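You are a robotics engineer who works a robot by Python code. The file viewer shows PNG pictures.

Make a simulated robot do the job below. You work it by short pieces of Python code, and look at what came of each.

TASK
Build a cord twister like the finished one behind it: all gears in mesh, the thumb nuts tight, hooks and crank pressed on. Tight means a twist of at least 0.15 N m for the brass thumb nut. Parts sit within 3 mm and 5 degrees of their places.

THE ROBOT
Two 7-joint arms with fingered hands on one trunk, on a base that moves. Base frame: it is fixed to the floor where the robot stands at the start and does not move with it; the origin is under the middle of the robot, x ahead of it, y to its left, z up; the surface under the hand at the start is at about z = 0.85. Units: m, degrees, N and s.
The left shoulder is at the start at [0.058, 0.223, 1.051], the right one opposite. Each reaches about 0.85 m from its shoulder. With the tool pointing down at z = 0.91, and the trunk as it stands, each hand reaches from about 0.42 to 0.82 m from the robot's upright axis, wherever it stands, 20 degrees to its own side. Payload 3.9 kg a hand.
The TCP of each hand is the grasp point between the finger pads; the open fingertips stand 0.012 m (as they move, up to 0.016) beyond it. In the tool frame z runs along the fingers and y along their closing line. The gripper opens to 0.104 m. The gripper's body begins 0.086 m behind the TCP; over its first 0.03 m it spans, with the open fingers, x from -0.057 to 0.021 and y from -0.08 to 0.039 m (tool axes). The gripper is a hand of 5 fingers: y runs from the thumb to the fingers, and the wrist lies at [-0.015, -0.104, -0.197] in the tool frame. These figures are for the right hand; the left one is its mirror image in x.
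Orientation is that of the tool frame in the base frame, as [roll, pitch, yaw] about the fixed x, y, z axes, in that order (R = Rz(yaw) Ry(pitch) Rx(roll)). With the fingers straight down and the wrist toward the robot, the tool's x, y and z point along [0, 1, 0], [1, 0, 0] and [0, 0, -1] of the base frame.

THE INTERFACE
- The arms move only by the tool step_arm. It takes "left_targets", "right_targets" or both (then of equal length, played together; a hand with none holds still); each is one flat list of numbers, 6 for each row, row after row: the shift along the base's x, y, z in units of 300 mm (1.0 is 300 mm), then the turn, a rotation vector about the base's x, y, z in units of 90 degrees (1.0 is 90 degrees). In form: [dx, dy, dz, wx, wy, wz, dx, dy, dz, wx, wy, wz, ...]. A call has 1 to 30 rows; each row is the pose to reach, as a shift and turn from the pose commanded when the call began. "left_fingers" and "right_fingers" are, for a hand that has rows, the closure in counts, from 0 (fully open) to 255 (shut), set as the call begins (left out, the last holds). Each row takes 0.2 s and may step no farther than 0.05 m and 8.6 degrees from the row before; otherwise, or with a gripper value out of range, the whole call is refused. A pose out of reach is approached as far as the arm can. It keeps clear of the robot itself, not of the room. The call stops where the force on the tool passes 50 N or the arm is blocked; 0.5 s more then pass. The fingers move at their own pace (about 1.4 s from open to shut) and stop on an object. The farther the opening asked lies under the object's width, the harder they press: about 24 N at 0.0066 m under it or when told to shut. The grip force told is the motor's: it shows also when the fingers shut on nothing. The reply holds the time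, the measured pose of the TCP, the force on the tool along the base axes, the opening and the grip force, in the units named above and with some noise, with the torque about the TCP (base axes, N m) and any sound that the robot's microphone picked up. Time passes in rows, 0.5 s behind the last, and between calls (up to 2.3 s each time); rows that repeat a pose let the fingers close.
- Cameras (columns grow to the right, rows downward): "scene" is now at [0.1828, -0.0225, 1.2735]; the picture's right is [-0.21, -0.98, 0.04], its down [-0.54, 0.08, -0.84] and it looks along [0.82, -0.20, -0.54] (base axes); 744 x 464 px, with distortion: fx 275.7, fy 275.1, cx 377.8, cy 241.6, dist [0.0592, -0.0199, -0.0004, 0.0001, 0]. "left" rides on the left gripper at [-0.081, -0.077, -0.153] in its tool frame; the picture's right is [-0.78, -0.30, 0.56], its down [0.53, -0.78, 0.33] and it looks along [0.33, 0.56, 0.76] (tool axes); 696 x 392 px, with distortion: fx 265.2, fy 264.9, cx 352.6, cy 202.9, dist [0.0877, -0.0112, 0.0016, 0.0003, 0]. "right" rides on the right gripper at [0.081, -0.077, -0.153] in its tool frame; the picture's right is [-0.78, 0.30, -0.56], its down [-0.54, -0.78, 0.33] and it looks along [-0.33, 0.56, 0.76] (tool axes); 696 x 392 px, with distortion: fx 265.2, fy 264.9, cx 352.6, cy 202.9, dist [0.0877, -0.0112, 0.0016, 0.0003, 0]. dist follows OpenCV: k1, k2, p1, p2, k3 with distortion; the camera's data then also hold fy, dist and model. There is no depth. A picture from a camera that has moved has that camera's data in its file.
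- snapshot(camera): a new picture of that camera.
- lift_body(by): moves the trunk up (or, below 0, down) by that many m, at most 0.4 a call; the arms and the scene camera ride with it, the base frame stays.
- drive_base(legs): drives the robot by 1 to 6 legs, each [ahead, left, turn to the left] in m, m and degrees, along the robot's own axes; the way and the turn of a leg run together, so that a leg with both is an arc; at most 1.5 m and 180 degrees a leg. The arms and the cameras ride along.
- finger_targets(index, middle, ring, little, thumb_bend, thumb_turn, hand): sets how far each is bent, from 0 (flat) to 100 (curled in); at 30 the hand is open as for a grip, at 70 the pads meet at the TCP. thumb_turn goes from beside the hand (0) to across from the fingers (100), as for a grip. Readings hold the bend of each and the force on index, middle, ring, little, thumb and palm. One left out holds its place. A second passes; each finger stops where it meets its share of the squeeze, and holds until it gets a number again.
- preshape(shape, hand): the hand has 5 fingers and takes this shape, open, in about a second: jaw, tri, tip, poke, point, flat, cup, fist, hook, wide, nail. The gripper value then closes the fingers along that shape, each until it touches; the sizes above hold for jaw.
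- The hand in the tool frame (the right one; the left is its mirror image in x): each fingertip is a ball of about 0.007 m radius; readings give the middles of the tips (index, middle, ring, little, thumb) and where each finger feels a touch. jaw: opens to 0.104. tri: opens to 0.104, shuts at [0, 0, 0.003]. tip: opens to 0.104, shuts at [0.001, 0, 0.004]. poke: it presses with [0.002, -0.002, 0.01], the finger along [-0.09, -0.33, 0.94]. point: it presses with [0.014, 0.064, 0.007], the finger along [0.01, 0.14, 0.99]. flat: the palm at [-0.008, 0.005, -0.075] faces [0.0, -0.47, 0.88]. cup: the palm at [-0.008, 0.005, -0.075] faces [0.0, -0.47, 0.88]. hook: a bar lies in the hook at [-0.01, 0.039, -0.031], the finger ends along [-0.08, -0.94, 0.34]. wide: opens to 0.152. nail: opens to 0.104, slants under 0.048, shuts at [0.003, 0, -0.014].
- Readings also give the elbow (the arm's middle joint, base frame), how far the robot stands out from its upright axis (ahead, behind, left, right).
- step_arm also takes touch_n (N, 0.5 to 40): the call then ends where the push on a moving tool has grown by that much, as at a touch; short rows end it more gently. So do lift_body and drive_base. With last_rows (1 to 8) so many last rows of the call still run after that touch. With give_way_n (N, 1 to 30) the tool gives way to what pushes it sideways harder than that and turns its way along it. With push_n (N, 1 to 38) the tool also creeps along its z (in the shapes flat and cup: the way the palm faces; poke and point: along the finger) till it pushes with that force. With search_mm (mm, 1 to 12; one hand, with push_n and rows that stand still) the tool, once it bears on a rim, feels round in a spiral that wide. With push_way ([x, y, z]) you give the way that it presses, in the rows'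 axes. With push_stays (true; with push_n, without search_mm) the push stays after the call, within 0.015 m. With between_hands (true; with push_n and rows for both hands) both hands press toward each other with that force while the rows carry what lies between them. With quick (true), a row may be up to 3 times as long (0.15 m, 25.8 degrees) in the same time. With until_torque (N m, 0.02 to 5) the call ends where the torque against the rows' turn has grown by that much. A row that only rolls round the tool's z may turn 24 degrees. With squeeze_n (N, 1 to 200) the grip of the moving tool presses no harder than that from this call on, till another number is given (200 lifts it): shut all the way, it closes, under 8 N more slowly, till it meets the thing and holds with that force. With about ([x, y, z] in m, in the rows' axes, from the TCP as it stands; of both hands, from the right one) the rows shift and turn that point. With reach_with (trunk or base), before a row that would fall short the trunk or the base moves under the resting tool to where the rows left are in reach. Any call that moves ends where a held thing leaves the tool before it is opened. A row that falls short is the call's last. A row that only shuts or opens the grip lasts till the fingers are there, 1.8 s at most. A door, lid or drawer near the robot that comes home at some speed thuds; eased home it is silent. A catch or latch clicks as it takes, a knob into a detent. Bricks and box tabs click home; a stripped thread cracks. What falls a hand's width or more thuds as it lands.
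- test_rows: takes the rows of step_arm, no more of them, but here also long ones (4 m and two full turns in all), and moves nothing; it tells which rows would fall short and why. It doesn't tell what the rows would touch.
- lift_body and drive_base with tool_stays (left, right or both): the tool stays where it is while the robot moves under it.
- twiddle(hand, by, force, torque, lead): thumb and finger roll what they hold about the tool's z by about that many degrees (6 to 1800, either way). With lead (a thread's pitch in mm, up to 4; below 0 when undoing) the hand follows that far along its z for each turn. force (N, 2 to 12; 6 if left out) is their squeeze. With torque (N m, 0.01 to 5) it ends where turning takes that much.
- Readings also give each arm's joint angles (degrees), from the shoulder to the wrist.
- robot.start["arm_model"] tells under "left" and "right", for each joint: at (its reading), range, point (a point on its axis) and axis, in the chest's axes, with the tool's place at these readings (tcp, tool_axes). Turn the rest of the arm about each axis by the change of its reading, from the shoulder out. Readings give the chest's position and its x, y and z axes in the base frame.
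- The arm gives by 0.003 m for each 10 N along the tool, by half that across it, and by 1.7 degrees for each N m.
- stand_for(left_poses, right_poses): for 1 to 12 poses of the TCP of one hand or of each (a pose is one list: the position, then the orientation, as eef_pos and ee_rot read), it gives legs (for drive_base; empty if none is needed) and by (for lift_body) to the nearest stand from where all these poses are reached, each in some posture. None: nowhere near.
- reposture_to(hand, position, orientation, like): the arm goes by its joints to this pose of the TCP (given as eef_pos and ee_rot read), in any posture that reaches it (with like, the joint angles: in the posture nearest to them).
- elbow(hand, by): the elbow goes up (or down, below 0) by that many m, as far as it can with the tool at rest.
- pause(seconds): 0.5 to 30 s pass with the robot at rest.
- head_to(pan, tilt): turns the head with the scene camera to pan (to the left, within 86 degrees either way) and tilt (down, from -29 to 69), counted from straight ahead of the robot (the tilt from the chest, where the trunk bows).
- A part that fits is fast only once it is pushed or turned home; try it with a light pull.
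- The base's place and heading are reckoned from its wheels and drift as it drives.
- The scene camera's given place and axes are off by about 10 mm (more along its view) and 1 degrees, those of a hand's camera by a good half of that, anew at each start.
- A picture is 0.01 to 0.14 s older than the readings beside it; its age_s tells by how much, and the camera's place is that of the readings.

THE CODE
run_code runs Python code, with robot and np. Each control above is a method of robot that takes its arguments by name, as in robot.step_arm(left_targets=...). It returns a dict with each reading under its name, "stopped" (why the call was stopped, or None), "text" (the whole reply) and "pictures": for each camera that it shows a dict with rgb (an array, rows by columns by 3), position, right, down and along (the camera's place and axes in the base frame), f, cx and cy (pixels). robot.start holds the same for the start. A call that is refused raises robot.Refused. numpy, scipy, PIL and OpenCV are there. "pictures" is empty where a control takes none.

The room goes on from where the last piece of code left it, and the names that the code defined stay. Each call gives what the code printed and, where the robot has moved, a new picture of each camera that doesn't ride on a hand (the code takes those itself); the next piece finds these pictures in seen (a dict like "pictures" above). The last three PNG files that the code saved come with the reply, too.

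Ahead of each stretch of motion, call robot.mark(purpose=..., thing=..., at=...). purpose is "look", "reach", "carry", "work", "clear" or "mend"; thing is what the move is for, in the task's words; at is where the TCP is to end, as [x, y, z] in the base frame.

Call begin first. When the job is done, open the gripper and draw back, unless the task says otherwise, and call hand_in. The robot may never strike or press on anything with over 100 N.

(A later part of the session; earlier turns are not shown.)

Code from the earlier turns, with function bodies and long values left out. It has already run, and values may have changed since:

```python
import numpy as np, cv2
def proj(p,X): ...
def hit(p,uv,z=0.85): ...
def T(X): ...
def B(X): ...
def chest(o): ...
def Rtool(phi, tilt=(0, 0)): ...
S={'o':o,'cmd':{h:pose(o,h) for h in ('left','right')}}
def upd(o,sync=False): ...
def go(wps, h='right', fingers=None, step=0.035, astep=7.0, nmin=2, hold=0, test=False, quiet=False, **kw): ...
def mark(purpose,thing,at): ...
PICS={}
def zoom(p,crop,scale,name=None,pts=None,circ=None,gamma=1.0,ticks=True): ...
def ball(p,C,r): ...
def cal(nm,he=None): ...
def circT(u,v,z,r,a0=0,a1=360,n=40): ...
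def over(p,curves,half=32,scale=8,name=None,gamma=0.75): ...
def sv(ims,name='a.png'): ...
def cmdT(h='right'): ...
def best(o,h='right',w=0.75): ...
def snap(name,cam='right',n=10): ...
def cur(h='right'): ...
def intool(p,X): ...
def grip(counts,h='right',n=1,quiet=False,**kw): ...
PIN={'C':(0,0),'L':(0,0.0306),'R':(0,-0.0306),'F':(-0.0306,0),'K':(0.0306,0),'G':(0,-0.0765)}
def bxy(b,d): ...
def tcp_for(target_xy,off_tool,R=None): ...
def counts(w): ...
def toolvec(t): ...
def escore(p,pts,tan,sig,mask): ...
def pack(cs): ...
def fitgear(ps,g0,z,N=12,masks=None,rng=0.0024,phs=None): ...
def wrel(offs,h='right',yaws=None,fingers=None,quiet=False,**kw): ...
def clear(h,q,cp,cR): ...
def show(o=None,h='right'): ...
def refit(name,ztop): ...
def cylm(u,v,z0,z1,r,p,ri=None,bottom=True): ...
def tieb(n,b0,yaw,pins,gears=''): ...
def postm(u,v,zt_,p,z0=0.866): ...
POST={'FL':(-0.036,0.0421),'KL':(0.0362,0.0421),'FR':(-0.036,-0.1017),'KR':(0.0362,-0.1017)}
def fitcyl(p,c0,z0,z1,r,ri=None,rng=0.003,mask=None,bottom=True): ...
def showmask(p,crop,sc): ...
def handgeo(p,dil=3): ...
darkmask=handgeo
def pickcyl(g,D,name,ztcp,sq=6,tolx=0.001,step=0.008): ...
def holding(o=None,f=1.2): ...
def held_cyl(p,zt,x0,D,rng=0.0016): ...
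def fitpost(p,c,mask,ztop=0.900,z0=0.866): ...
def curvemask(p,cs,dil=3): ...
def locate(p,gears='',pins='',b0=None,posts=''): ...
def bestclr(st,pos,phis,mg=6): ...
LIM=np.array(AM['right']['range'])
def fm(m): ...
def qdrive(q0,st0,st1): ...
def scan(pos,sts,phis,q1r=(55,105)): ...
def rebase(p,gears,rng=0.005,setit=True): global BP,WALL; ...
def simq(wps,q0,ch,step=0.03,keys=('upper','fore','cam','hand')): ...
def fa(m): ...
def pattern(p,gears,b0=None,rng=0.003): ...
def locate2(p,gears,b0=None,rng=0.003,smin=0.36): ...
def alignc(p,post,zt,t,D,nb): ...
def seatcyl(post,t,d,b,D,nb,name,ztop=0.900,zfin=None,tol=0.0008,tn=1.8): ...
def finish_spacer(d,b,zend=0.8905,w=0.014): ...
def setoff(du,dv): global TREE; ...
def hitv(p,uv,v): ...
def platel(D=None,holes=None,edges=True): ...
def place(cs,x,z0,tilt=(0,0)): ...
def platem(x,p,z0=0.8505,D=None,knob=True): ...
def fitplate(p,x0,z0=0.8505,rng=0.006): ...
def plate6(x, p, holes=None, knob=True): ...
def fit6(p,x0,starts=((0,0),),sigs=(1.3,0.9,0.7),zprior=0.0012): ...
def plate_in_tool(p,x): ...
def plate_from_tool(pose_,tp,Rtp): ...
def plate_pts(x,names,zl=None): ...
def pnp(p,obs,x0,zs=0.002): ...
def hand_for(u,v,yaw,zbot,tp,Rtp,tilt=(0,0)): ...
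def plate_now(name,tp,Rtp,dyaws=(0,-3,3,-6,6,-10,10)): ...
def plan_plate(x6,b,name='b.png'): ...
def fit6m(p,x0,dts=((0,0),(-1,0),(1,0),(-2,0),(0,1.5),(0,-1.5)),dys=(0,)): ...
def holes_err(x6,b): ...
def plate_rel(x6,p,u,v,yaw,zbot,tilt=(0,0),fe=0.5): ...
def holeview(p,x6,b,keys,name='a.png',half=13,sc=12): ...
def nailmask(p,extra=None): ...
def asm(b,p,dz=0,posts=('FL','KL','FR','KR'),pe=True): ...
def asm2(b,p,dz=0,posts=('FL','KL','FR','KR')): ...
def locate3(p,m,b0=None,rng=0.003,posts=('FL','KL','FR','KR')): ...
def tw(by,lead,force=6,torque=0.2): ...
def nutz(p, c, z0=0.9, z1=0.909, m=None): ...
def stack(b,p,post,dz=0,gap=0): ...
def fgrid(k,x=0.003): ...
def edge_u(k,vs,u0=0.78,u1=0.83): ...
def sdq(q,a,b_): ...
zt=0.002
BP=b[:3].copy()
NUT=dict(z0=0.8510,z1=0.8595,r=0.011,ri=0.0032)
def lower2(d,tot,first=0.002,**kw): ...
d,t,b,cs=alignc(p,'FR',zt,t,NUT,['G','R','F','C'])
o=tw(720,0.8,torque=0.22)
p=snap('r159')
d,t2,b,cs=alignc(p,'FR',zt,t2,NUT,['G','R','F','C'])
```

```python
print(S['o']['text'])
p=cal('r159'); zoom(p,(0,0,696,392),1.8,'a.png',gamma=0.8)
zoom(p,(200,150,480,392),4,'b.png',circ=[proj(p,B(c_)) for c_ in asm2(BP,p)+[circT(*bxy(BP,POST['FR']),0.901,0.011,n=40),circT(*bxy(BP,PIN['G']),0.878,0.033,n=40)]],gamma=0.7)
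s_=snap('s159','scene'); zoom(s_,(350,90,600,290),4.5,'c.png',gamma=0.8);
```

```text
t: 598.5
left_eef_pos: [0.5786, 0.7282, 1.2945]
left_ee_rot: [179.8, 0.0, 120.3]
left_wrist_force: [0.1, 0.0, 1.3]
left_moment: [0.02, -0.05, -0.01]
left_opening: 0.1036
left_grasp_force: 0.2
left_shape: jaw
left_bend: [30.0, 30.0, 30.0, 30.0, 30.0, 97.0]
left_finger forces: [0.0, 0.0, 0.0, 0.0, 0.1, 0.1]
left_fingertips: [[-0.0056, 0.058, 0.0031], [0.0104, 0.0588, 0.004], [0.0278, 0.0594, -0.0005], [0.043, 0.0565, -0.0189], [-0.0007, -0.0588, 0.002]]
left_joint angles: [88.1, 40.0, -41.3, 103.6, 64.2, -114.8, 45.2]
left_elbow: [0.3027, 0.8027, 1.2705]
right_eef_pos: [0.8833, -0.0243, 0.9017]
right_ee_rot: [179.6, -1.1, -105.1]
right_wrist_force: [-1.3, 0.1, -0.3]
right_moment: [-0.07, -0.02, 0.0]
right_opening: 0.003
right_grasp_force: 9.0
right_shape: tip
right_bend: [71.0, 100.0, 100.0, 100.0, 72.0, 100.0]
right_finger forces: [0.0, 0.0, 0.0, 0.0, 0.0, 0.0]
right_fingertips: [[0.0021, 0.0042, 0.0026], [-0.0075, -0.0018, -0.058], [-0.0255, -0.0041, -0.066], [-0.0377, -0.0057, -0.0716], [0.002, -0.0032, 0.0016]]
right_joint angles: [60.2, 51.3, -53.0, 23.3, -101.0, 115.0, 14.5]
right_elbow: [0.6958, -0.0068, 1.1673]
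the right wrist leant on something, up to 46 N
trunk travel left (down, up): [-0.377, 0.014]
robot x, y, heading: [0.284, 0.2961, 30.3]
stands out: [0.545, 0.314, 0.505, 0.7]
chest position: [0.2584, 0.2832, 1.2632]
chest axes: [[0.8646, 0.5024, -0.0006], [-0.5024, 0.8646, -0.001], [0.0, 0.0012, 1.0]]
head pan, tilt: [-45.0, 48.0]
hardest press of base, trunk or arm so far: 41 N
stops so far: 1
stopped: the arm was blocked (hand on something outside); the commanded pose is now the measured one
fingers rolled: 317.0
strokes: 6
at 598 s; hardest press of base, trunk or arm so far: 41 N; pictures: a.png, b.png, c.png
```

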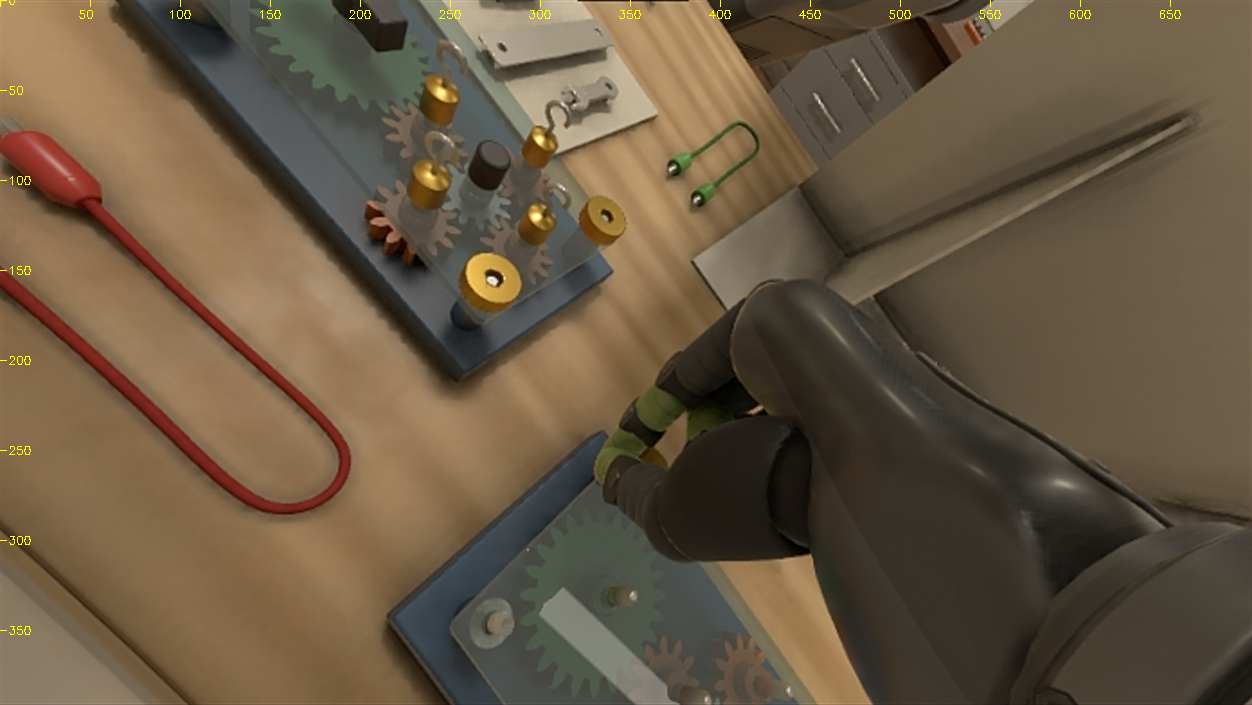

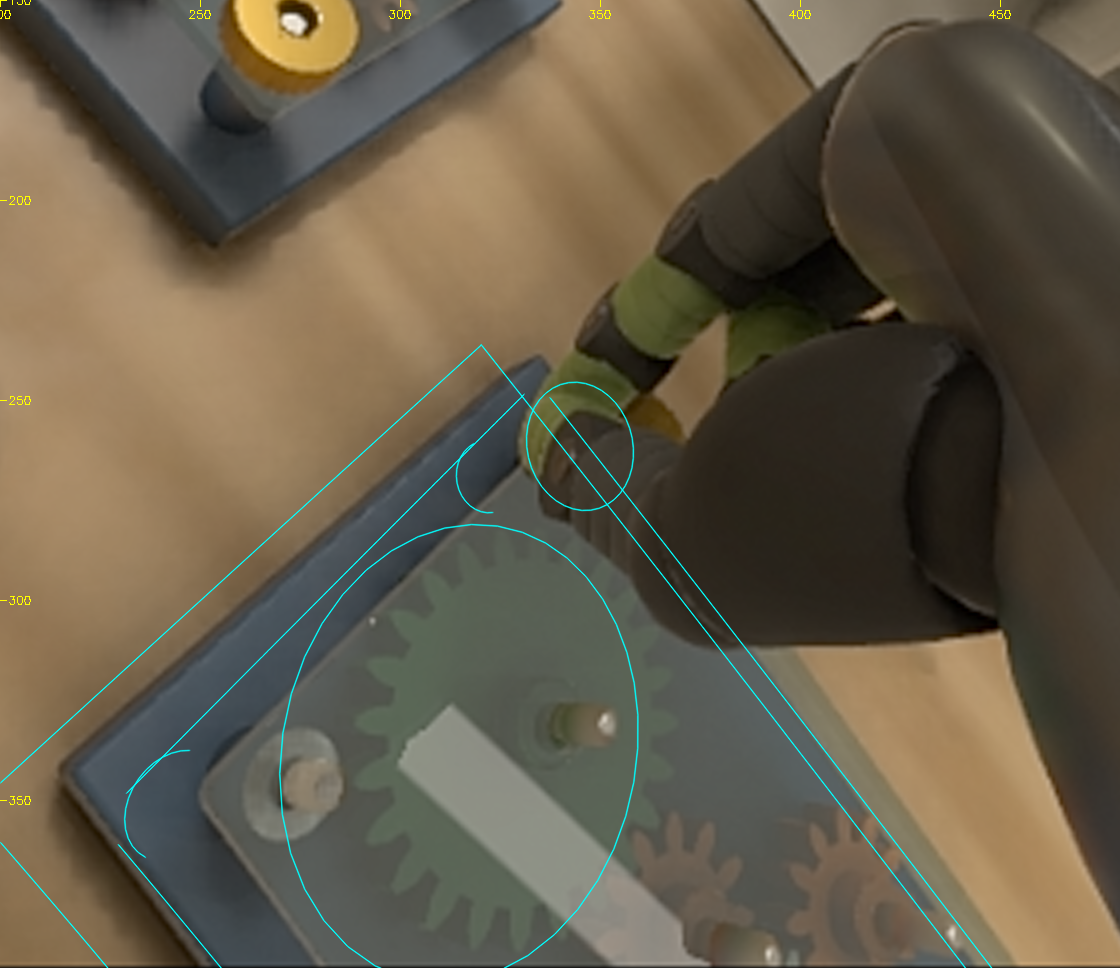

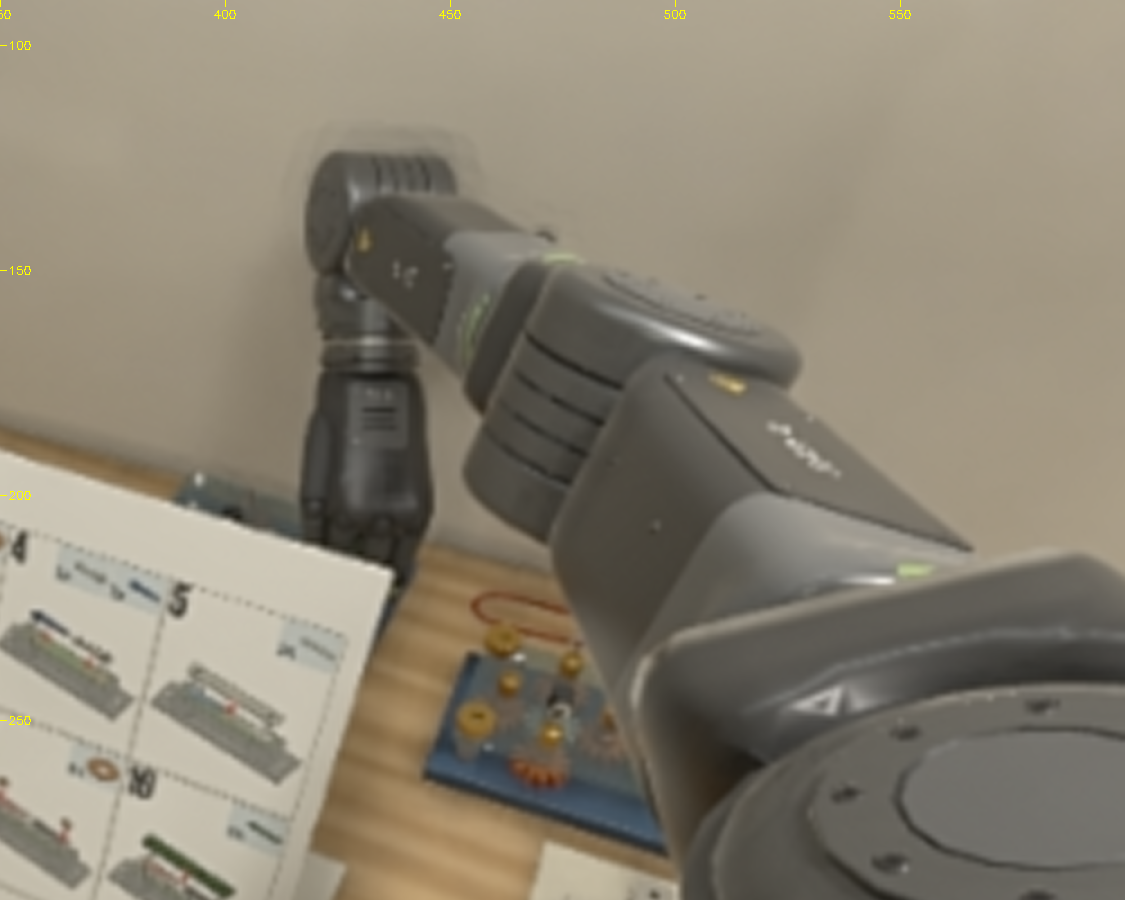

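```python
o=S['o']; q0=o['right_joint angles']; ch=chest(o); c0=cur(); print(c0,cmdT())
wps=[(c0+[-0.005,-0.004,0.012],-155),((0.672,0.54,0.935),-148),((0.665,0.545,0.948),-120),((0.675,0.55,0.95),-70),((0.688,0.556,0.945),15)]
q=q0
for i in range(1,len(wps)+1):
    q,m=simq(wps[:i],q0,ch); print(q.round(),fa(m),clear('right',q,*ch))
go(wps,test=True,step=0.02,astep=8);
```

```text
[0.69566744 0.54415411 0.90307377] [0.69580621 0.54420712 0.90261585]
[ 59.  57. -57.  34. -92. 115.  19.] 0.053u e0.000 j6:0 q6:114 dq5 up53 fo66 ha78 ca156 fi57 wa-18 ({'upper': 0.065, 'fore': 0.078, 'hand': 0.079, 'cam': 0.159, 'fing': 0.057, 'wall': -0.016}, array([0.549, 0.41 , 1.173]))
[ 60.  63. -65.  48. -85. 114.  23.] 0.063u e0.000 j6:0 q6:114 dq9 up63 fo76 ha79 ca158 fi57 wa-17 ({'upper': 0.094, 'fore': 0.102, 'hand': 0.092, 'cam': 0.171, 'fing': 0.061, 'wall': 0.003}, array([0.558, 0.383, 1.189]))
[ 70.  64. -81.  60. -89. 114.   6.] 0.068u e0.000 j6:0 q6:114 dq11 up68 fo81 ha80 ca160 fi57 wa-14 ({'upper': 0.106, 'fore': 0.102, 'hand': 0.104, 'cam': 0.196, 'fing': 0.061, 'wall': 0.01}, array([0.562, 0.383, 1.212]))
[  73.   70.  -88.   82. -111.  108.  -28.] 0.068u e0.000 j6:0 q6:108 dq11 up68 fo81 ha80 ca138 fi57 wa-14 ({'upper': 0.131, 'fore': 0.087, 'hand': 0.1, 'cam': 0.138, 'fing': 0.064, 'wall': 0.063}, array([0.567, 0.356, 1.226]))
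[  71.   92.  -95.  107. -137.   61.  -91.] 0.051f e0.000 j6:0 q6:61 dq11 up69 fo51 ha58 ca79 fi57 wa-14 ({'upper': 0.21, 'fore': 0.064, 'hand': 0.071, 'cam': 0.079, 'fing': 0.078, 'wall': 0.172}, array([0.552, 0.238, 1.259]))
24 every row is in reach
right fingertips at the last pose, as now bent (base frame): [[0.892, -0.011, 0.94], [0.882, -0.017, 1.001], [0.873, -0.032, 1.009], [0.866, -0.042, 1.014], [0.885, -0.008, 0.942]]
at 598 s; hardest press of base, trunk or arm so far: 41 N; pictures: scene
```

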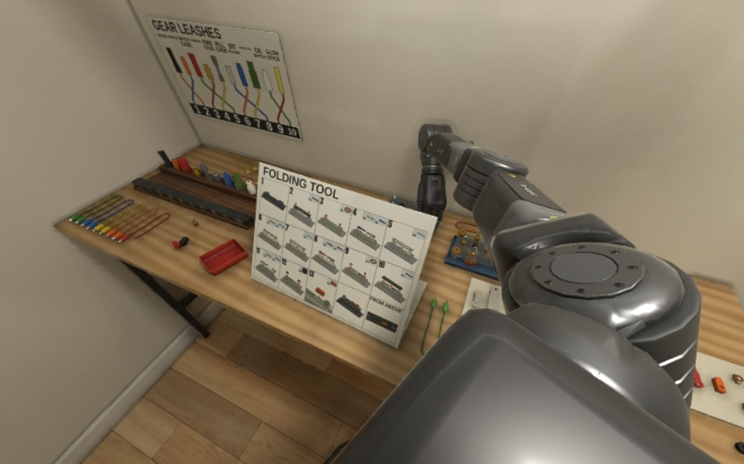

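```python
mark('mend','thumb nut',[0.688,0.556,0.945])
o=go(wps[:3],step=0.012,astep=7)
if not o['stopped'] and 'leant' not in o['text']:
    q,m=simq(wps[3:],o['right_joint angles'],chest(o)); print(q.round(),fa(m))
    if m['c']>0.03: o=go(wps[3:],step=0.02,astep=8)
p=snap('r160'); zoom(p,(100,60,560,392),2.5,'a.png',gamma=0.75);
```

```text
pos [0.6958 0.544  0.9033] read [ 0.   0.7 -0.4] cmd [ 0.   0.7 -0.4] phi -155.3 z [ 0.003 -0.024] F [-1.1 -2.1  0.4] M [ 0.13 -0.03  0.  ] open 0.0 ff [0.0, 0.0, 0.0, 0.0, 0.0, 0.0]
  q [60, 52, -53, 24, -101, 115, 15] clr -0.021 wall elb [0.54  0.438 1.165] t 599.2
  STOPPED: stopped in row 2 (right hand): the held thing left the tool; the commanded pose is now the measured one
at 600 s; hardest press of base, trunk or arm so far: 41 N; pictures: scene, a.png
```

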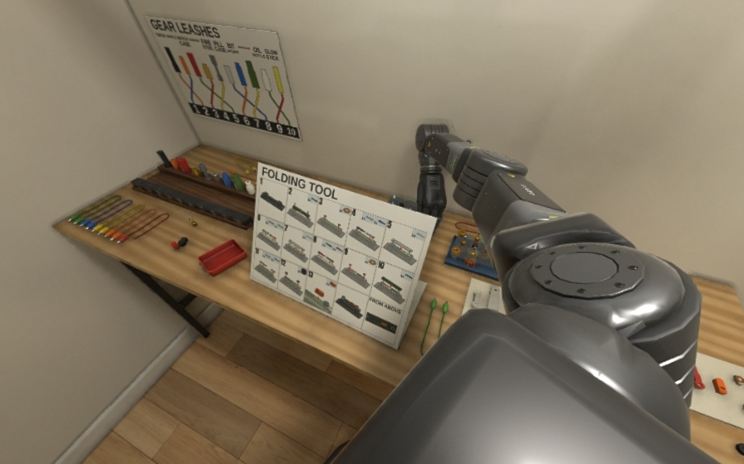

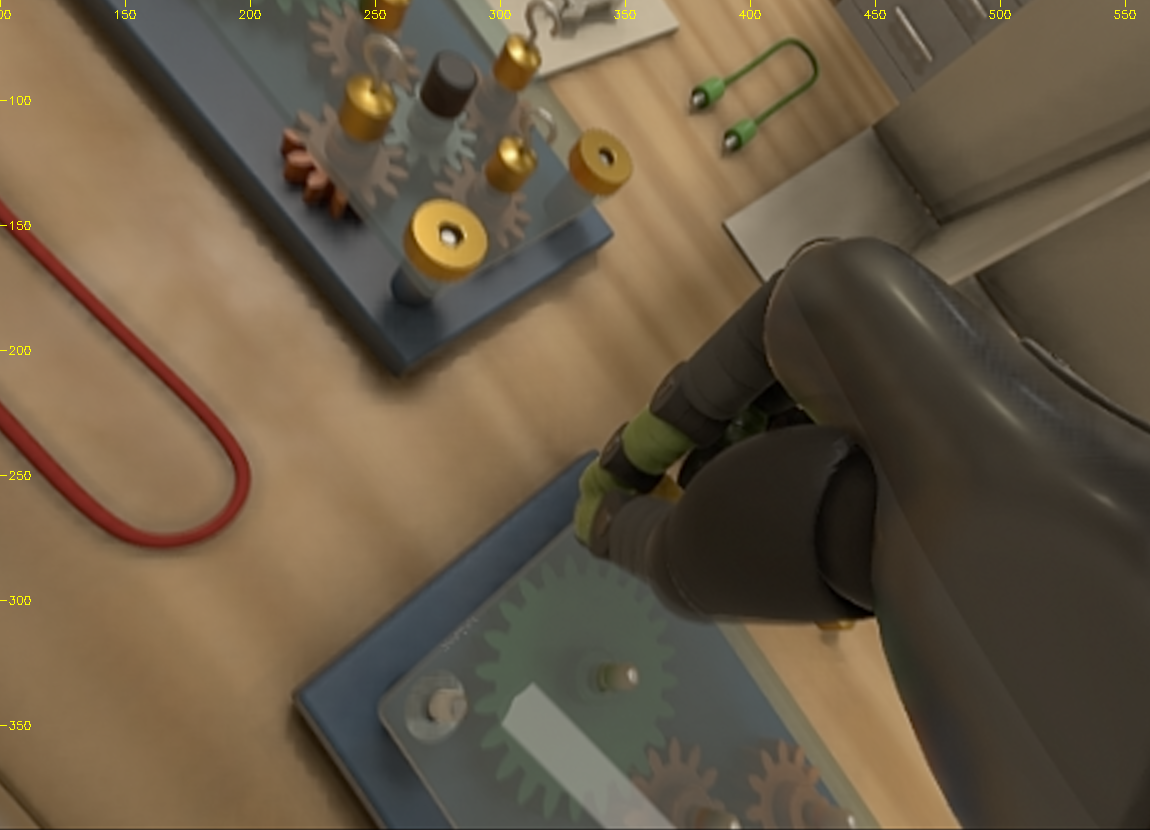

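```python
o=go(wps[:3],step=0.012,astep=7,fingers=counts(0.004),squeeze_n=6)
if not o['stopped'] and 'leant' not in o['text']:
    q,m=simq(wps[3:],o['right_joint angles'],chest(o)); print(q.round(),fa(m))
    if m['c']>0.03: o=go(wps[3:],step=0.02,astep=8)
p=snap('r160'); zoom(p,(100,60,560,392),2.5,'a.png',gamma=0.75);
```

```text
pos [0.6666 0.5449 0.9478] read [ 0.5  0.9 -1.1] cmd [-1.6  0.1  0.2] phi -120.0 z [-0.006 -0.001] F [ 0.2 -0.4 -0.1] M [-0.02  0.02  0.  ] open 0.0 ff [0.0, 0.0, 0.0, 0.0, 0.0, 0.0]
  q [67, 65, -77, 61, -91, 116, 6] clr 0.008 wall elb [0.566 0.381 1.205] t 605.1
at 605 s; hardest press of base, trunk or arm so far: 41 N; pictures: scene, a.png
```

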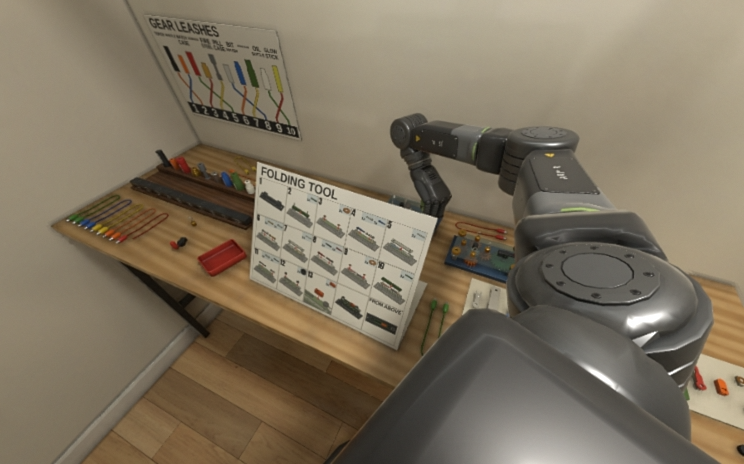

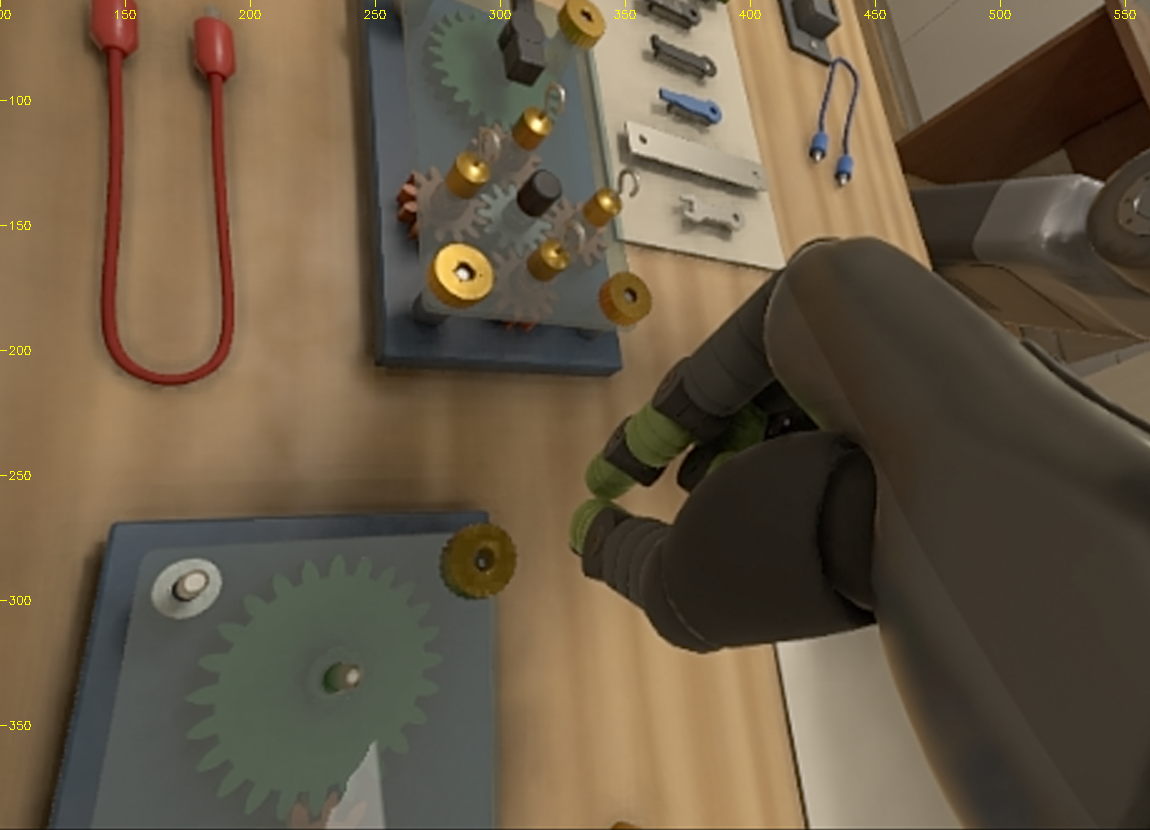

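```python
print([l for l in o['text'].split('\n') if 'lean' in l or 'press' in l or 'stop' in l])
p=cal('r160')
print(T(hit(p,np.array([[293,284.5]]),0.9015)),T(hit(p,np.array([[177,293.5]]),0.8995)),T(hit(p,np.array([[340.5,330]]),0.9025)),T(hit(p,np.array([[240.5,330.5]]),0.9025)))
g_,s=fitgear([p],(0.724,0.585),0.878,24,masks=[np.ones((392,696),np.float32)],rng=0.006); print(g_,s)
wps2=[((0.672,0.552,0.95),-70),((0.688,0.558,0.945),12)]
q,m=simq(wps2,o['right_joint angles'],chest(o)); print(q.round(),fa(m))
q2,m=simq([((0.688,0.558,0.903),12),((0.688,0.558,0.903),-35)],q,chest(o)); print(q2.round(),fa(m))
```

```text
['the right wrist leant on something, up to 12 N', 'hardest press of base, trunk or arm so far: 41 N', 'stops so far: 1']
[[0.68551393 0.55692523 0.9015    ]] [[0.75736361 0.5535299  0.8995    ]] [[0.64824074 0.59492496 0.9025    ]] [[0.72248643 0.58083511 0.9025    ]]
[ 0.72230419  0.58091888 11.98134216] 0.2549131062005088
[  68.   91.  -90.  107. -137.   64.  -88.] 0.049f e0.000 j6:0 q6:64 dq4 up105 fo49 ha56 ca82 fi60 wa9
[  66.   75.  -90.   92. -128.   90.  -50.] 0.050f e0.000 j5:22 q6:59 dq3 up145 fo50 ha56 ca86 fi43 wa120
at 605 s; hardest press of base, trunk or arm so far: 41 N; pictures: none, as the robot has not moved
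```

```python
mark('mend','thumb nut',[0.686,0.557,0.94])
wps2=[((0.672,0.552,0.95),-70),((0.686,0.556,0.945),12)]
o=go(wps2,step=0.02,astep=8)
o=upd(robot.preshape(shape='tri',hand='right')); show(o); print(o['right_fingertips'])
p=snap('r161'); zoom(p,(100,60,560,392),2.5,'a.png',gamma=0.75)
BP=np.array([0.7263,0.6569,-2.7])
b,cs,msg=locate2(p,['F','L','C','R','K','G'],rng=0.005,smin=0.22); print(b,msg)
zoom(p,(150,100,450,350),3.5,'b.png',circ=[proj(p,B(c_)) for c_ in cs+asm2(b,p,b[3])+[circT(*bxy(b,POST['FR']),0.9015,0.011,n=40)]],gamma=0.7);
for k in ['r67','r68','r87','r94','r104','r126','r127','r128']: print(k,PICS[k]['o']['right_opening'],np.array(PICS[k]['o']['right_fingertips'])[[0,1,4]].tolist(),PICS[k]['o']['right_finger forces'])
```

```text
pos [0.6893 0.5551 0.9435] read [-0.1  1.  -1.2] cmd [-3.3  0.9  1.5] phi 12.3 z [0.004 0.002] F [ 0.   0.1 -0.3] M [ 0.04 -0.02  0.02] open 0.0 ff [0.0, 0.0, 0.0, 0.0, 0.0, 0.0]
  q [68, 91, -91, 107, -138, 63, -87] clr 0.063 fore elb [0.557 0.24  1.259] t 609.3
pos [0.6894 0.5549 0.9436] read [-0.1  1.2 -1.2] cmd [-3.4  1.1  1.4] phi 12.1 z [0.004 0.002] F [ 0.6 -0.3  0. ] M [ 0.    0.   -0.02] open 0.0964 ff [0.1, 0.1, 0.1, 0.1, 0.0, 0.0]
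  q [68, 91, -91, 107, -138, 63, -87] clr 0.063 fore elb [0.557 0.241 1.259] t 610.2
[[0.0082, 0.0545, 0.0042], [-0.009, 0.054, 0.0044], [-0.0248, -0.0073, -0.0551], [-0.0357, -0.0078, -0.0621], [-0.0009, -0.0583, 0.0017]]
[ 0.72850769  0.65502521 -2.75977977 -0.00070924]  F0.45 L0.34 C0.40 R0.30 K0.31 G0.25 res 0.06
r67 0.0273 [[0.0083, 0.0216, 0.0039], [-0.0097, 0.0211, 0.0038], [-0.0003, -0.0223, 0.0033]] [0.0, 0.0, 0.0, 0.1, 0.0, 0.0]
r68 0.0271 [[0.0083, 0.0216, 0.0039], [-0.0097, 0.0211, 0.0038], [-0.0003, -0.0223, 0.0033]] [0.0, 0.0, 0.0, 0.1, 0.0, 0.1]
r87 0.0246 [[0.0088, 0.019, 0.004], [-0.0091, 0.018, 0.0037], [-0.0008, -0.0198, 0.0034]] [0.1, 0.0, 0.0, 0.1, 0.0, 0.1]
r94 0.0219 [[0.0089, 0.0199, 0.0043], [-0.0082, 0.0194, 0.0044], [0.0, -0.0208, 0.0031]] [0.0, 0.0, 0.0, 0.0, 0.0, 0.0]
r104 0.0213 [[0.0093, 0.02, 0.0037], [-0.0076, 0.0189, 0.0048], [0.0003, -0.0202, 0.0027]] [0.1, 0.1, 0.1, 0.0, 0.1, 0.0]
r126 0.022 [[0.0087, 0.019, 0.0039], [-0.0089, 0.0189, 0.0041], [0.0007, -0.0199, 0.0037]] [0.0, 0.0, 0.0, 0.0, 0.0, 0.1]
r127 0.0066 [[0.0089, 0.0084, 0.004], [-0.0074, 0.0081, 0.0035], [0.0004, -0.0119, 0.0033]] [5.2, 3.2, 0.0, 0.1, 7.8, 0.0]
r128 0.0088 [[0.0077, 0.0103, 0.0041], [-0.0086, 0.0107, 0.0028], [0.0003, -0.0101, 0.0019]] [4.5, 2.7, 0.1, 0.0, 5.2, 0.0]
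at 610 s; hardest press of base, trunk or arm so far: 41 N; pictures: scene, a.png, b.png
```

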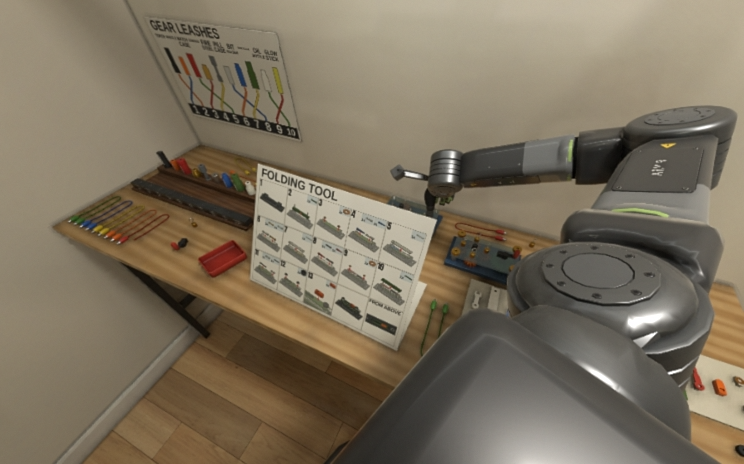

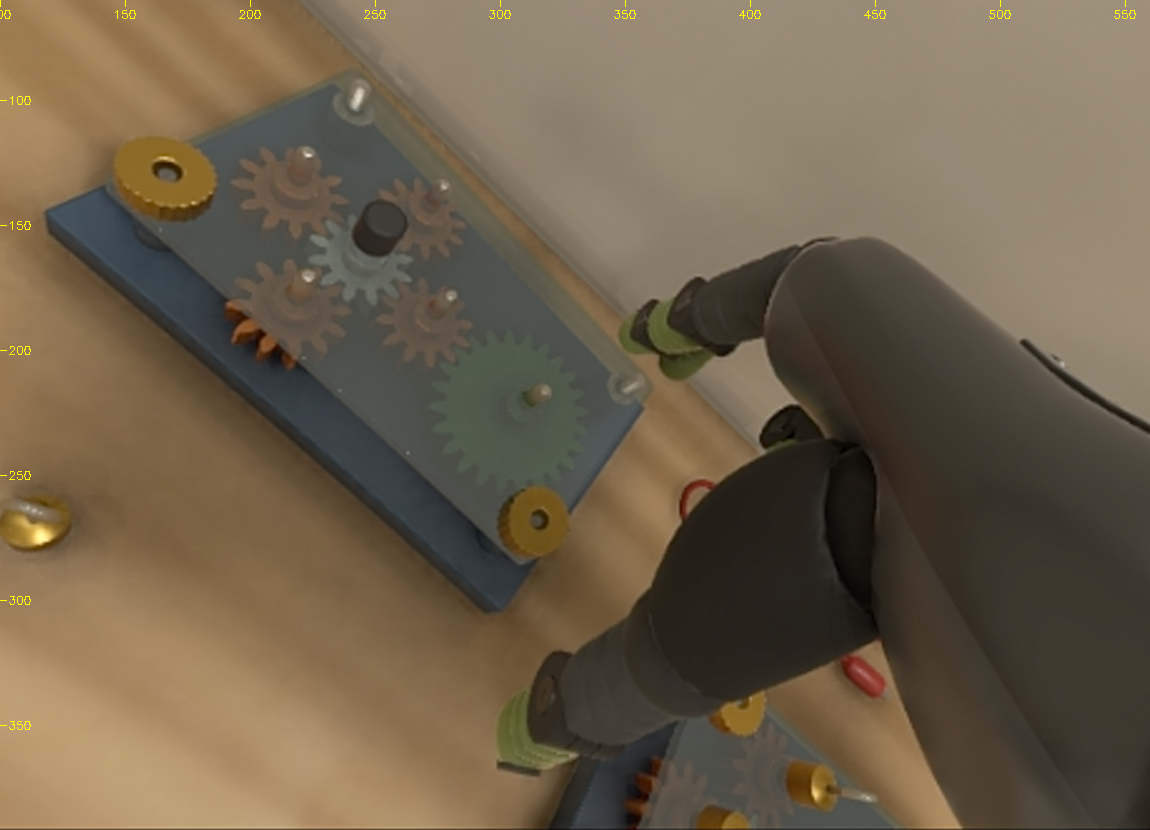

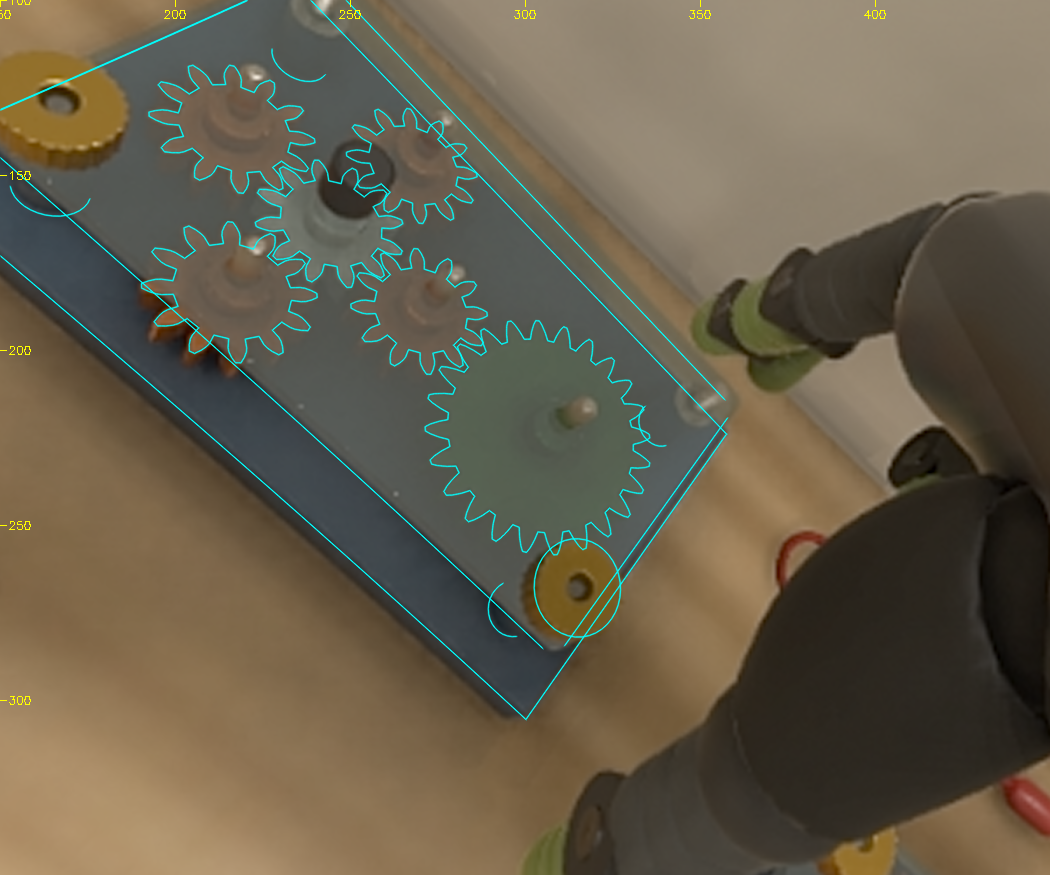

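```python
print(LIM.round()); print(S['o']['chest position'],S['o']['trunk travel left (down, up)'])
BP=b[:3].copy(); ones=np.ones((392,696),np.float32)
def nuth(p,b,post,m=None):
    c=bxy(b,POST[post]); r=[]
    for z in np.arange(0.897,0.908,0.0002):
        k=pack(cylm(c[0],c[1],z-0.008+b[3],z+b[3],0.011,p,0.0032)); r.append((round(escore(p,k[0],k[1],0.65,ones if m is None else m)/len(k[0]),2),round(z,4)))
    return max(r)
print(nuth(p,b,'FL'),nuth(p,b,'FR'))
AIMN=np.array([-0.0003,0.001])
c=bxy(BP,POST['FR']); xy=tcp_for(c,AIMN,Rtool(15)); mark('reach','thumb nut',[*xy,0.9035])
o=go([((*xy,0.93),14),((*xy,0.9165),15)],fingers=counts(0.030),step=0.007,squeeze_n=14)
p=snap('r162'); b,cs,msg=locate2(p,['F','C','R','G'],smin=0.22); c=bxy(b,POST['FR']); print(b,msg,intool(p,(*c,0.9)),nuth(p,b,'FR',darkmask(p)),np.array(o['right_fingertips'])[[0,1,4]])
over(p,cylm(*c,0.8935+b[3],0.9015+b[3],0.011,p,0.0032),45,7,'a.png');
```

```text
[[ -66.  170.]
 [ -23.  147.]
 [-147.  147.]
 [   2.  144.]
 [-164.  164.]
 [-115.  115.]
 [-172.  172.]]
[0.2615, 0.2814, 1.2651] [-0.377, 0.015]
(0.58, 0.9028) (0.54, 0.9036)
pos [0.6901 0.5541 0.9165] read [ 0.4  1.  -1.1] cmd [-3.5  1.1  0. ] phi 15.0 z [-0.002  0.001] F [0.2 1.  0.1] M [-0.01  0.   -0.01] open 0.0306 ff [0.0, 0.1, 0.0, 0.0, 0.0, 0.0]
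  q [65, 90, -93, 105, -140, 58, -86] clr 0.058 fing elb [0.558 0.246 1.255] t 612.0
[ 0.72818977  0.65560165 -2.72666698 -0.00090662]  F0.49 C0.41 R0.32 G0.22 res 0.06 [ 0.00227782 -0.00219839  0.01647624] (0.46, 0.903) [[ 0.0089  0.0212  0.0034]
 [-0.0096  0.0218  0.0042]
 [ 0.     -0.0217  0.0033]]
at 612 s; hardest press of base, trunk or arm so far: 41 N; pictures: scene, a.png
```

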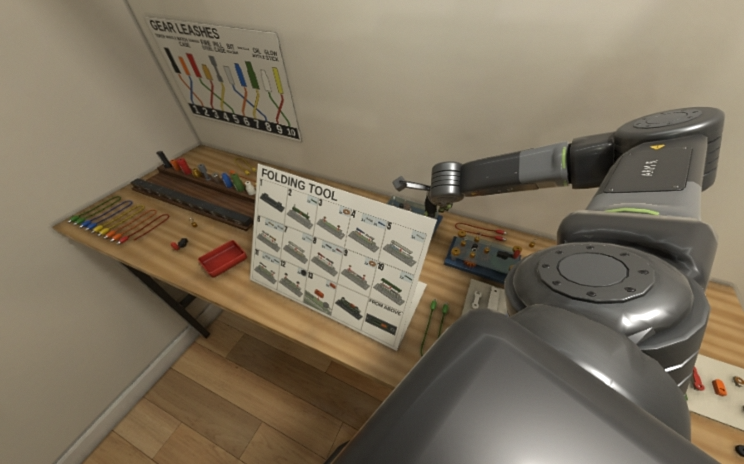

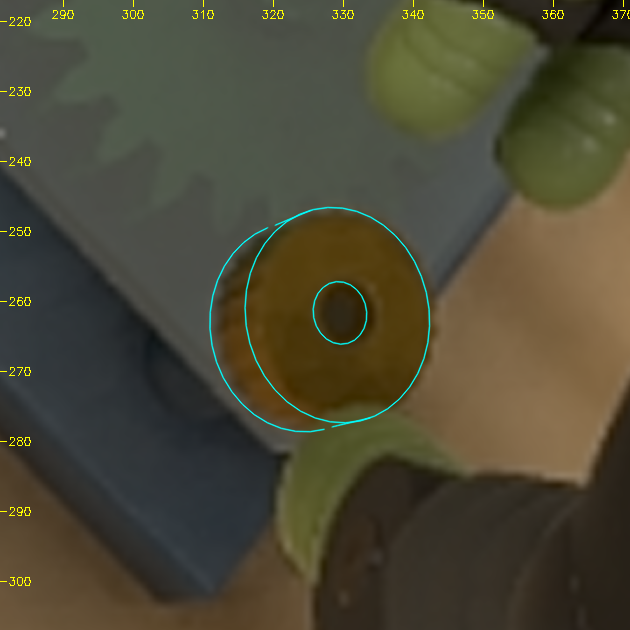

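```python
S['cmd']['right']=best(S['o'],'right',0.5)
tt=intool(p,(*c,0.9)); d=toolvec([tt[0]-AIMN[0],tt[1]-AIMN[1],0]); dz=0.9032-cur()[2]
o=wrel([(d[0]*0.8,d[1]*0.8,-0.001),(d[0],d[1],-0.004),(d[0],d[1],-0.008),(d[0],d[1],dz+0.002),(d[0],d[1],dz)],touch_n=2.5)
p=snap('r163'); b,cs,msg=locate2(p,['F','C','R','G'],smin=0.22); c=bxy(b,POST['FR']); tt=intool(p,(*c,0.9)); print(b,msg,tt)
ims=[over(p,cylm(*c,0.895+b[3],0.903+b[3],0.011,p,0.0032),45,7)]
if not o['stopped'] and np.hypot(*(tt[:2]-AIMN))<0.0018:
    o=grip(255,squeeze_n=14); print(np.array(o['right_fingertips'])[[0,1,4]],o.get('right_touch'),o['right_grasp_force'])
    p=snap('r164'); b,cs,msg=locate2(p,['F','C','R','G'],smin=0.22); c=bxy(b,POST['FR']); tt=intool(p,(*c,0.9)); print(b,msg,tt)
    ims.append(over(p,cylm(*c,0.895+b[3],0.903+b[3],0.011,p,0.0032),45,7))
sv(ims)
```

```text
pos [0.6855 0.5549 0.9026] read [ 0.5  0.7 -0.2] cmd [1.1 1.2 0.3] phi 15.0 z [-0.001  0.002] F [ 0.1 -0.3  0.8] M [ 0.04 -0.03 -0.02] open 0.0311 ff [0.0, 0.0, 0.0, 0.0, 0.1, 0.1]
  q [63, 89, -94, 104, -142, 57, -84] clr 0.051 fing elb [0.56  0.252 1.251] t 613.5
[ 0.72779464  0.65466161 -2.71405678 -0.00122121]  F0.50 C0.41 R0.31 G0.19 res 0.07 [-0.00050738  0.00147752  0.0025501 ]
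pos [0.6849 0.5557 0.9046] read [ 0.6 -0.2 -0. ] cmd [ 1.6  0.4 -1.8] phi 15.0 z [-0.001  0.002] F [0.6 0.9 1.5] M [-0.04  0.12  0.  ] open 0.0026 ff [1.7, 2.2, 0.1, 0.0, 0.9, 0.0]
  q [63, 89, -94, 104, -142, 57, -84] clr 0.052 fing elb [0.559 0.252 1.252] t 614.8
[[ 0.0084  0.01    0.0047]
 [-0.0098  0.0091  0.0053]
 [ 0.0002 -0.012   0.0038]] [[0.0073, 0.0084, 0.0057], [-0.0073, 0.0082, 0.0069], None, None, [0.0005, -0.0086, 0.0038]] 2.1
[ 0.72800802  0.65590702 -2.68012598 -0.00095302]  F0.50 C0.41 R0.32 G0.17 res 0.05 [-0.00027977  0.00235968  0.00460742]
at 615 s; hardest press of base, trunk or arm so far: 41 N; pictures: scene, a.png
```

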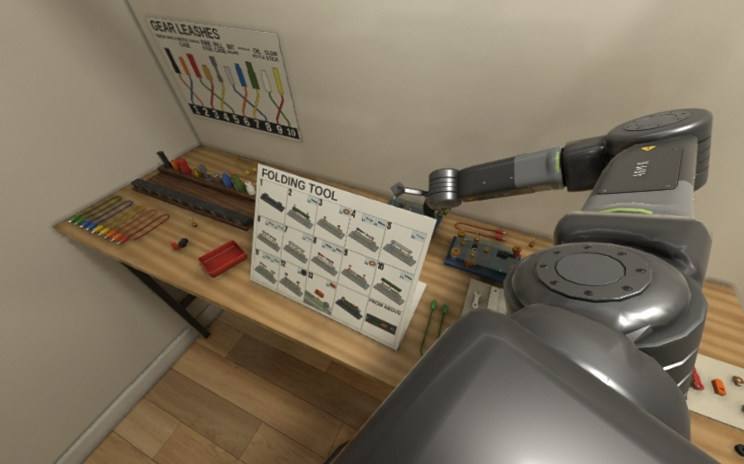

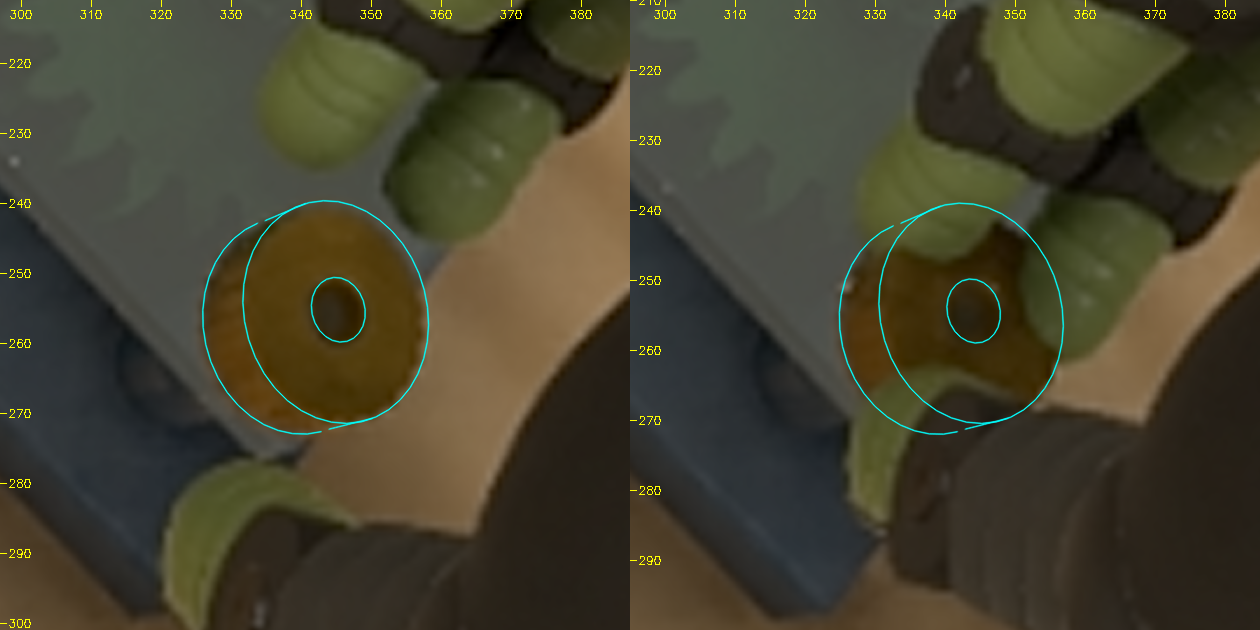

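```python
p=cal('r164'); P,R=p['pose']; ft=np.array(p['o']['right_fingertips'])
cs=[ball(p,P+R@ft[i],0.007) for i in (0,1,4)]
q=cal('r163'); P2,R2=q['pose']; ft2=np.array(q['o']['right_fingertips'])
sv([zoom(q,(305,205,385,295),8,circ=[ball(q,P2+R2@ft2[i],0.007) for i in (0,1,4)],gamma=0.6),zoom(p,(305,205,385,295),8,circ=cs,gamma=0.6)],'a.png')
zoom(p,(305,205,385,295),11,'b.png',gamma=0.5)
print(p['o']['right_bend'],q['o']['right_bend'])
for k in ['r153','r154','r157','r145','r127','r128']:
    oo=PICS[k]['o']; print(k,oo['right_bend'],oo['right_opening'],oo['right_grasp_force'],oo['right_finger forces'],oo['right_fingertips'][0],oo['right_fingertips'][4],oo.get('right_touch'))
```

```text
[66.0, 67.0, 95.0, 96.0, 68.0, 100.0] [59.0, 59.0, 95.0, 96.0, 58.0, 100.0]
r153 [64.0, 97.0, 99.0, 100.0, 63.0, 100.0] 0.0188 5.4 [5.3, 0.0, 0.0, 0.0, 5.8, 0.1] [0.0007, 0.0139, 0.0038] [0.0004, -0.0168, 0.0033] [[0.0009, 0.0109, 0.0044], None, None, None, [0.003, -0.0143, 0.0052]]
r154 [63.0, 98.0, 99.0, 100.0, 62.0, 100.0] 0.0202 2.9 [2.2, 0.0, 0.1, 0.0, 2.1, 0.0] [0.0003, 0.0148, 0.0041] [0.0004, -0.0168, 0.0033] [[0.0003, 0.0104, 0.0033], None, None, None, [0.0029, -0.0109, 0.0023]]
r157 [63.0, 98.0, 99.0, 100.0, 62.0, 100.0] 0.0203 2.9 [2.5, 0.0, 0.1, 0.0, 2.3, 0.1] [0.0, 0.0166, 0.0039] [0.0004, -0.0168, 0.0033] [[-0.0018, 0.0098, 0.0044], None, None, None, [0.0011, -0.0114, 0.0026]]
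r145 [73.0, 99.0, 100.0, 100.0, 50.0, 100.0] 0.0144 5.2 [5.6, 0.0, 0.0, 0.1, 5.6, 0.0] [0.0017, 0.0141, -0.0133] [0.0031, -0.0157, -0.0153] [[0.0026, 0.0092, -0.014], None, None, None, [0.0043, -0.0113, -0.0152]]
r127 [69.0, 70.0, 99.0, 100.0, 66.0, 100.0] 0.0066 9.8 [5.2, 3.2, 0.0, 0.1, 7.8, 0.0] [0.0089, 0.0084, 0.004] [0.0004, -0.0119, 0.0033] [[0.0055, 0.005, 0.0048], [-0.0043, 0.0046, 0.0037], None, None, [-0.0003, -0.0075, 0.003]]
r128 [68.0, 69.0, 99.0, 100.0, 66.0, 100.0] 0.0088 6.8 [4.5, 2.7, 0.1, 0.0, 5.2, 0.0] [0.0077, 0.0103, 0.0041] [0.0003, -0.0101, 0.0019] [[0.0049, 0.0062, 0.0035], [-0.0051, 0.0063, 0.0027], None, None, [-0.0006, -0.0053, 0.0019]]
at 615 s; hardest press of base, trunk or arm so far: 41 N; pictures: a.png, b.png
```

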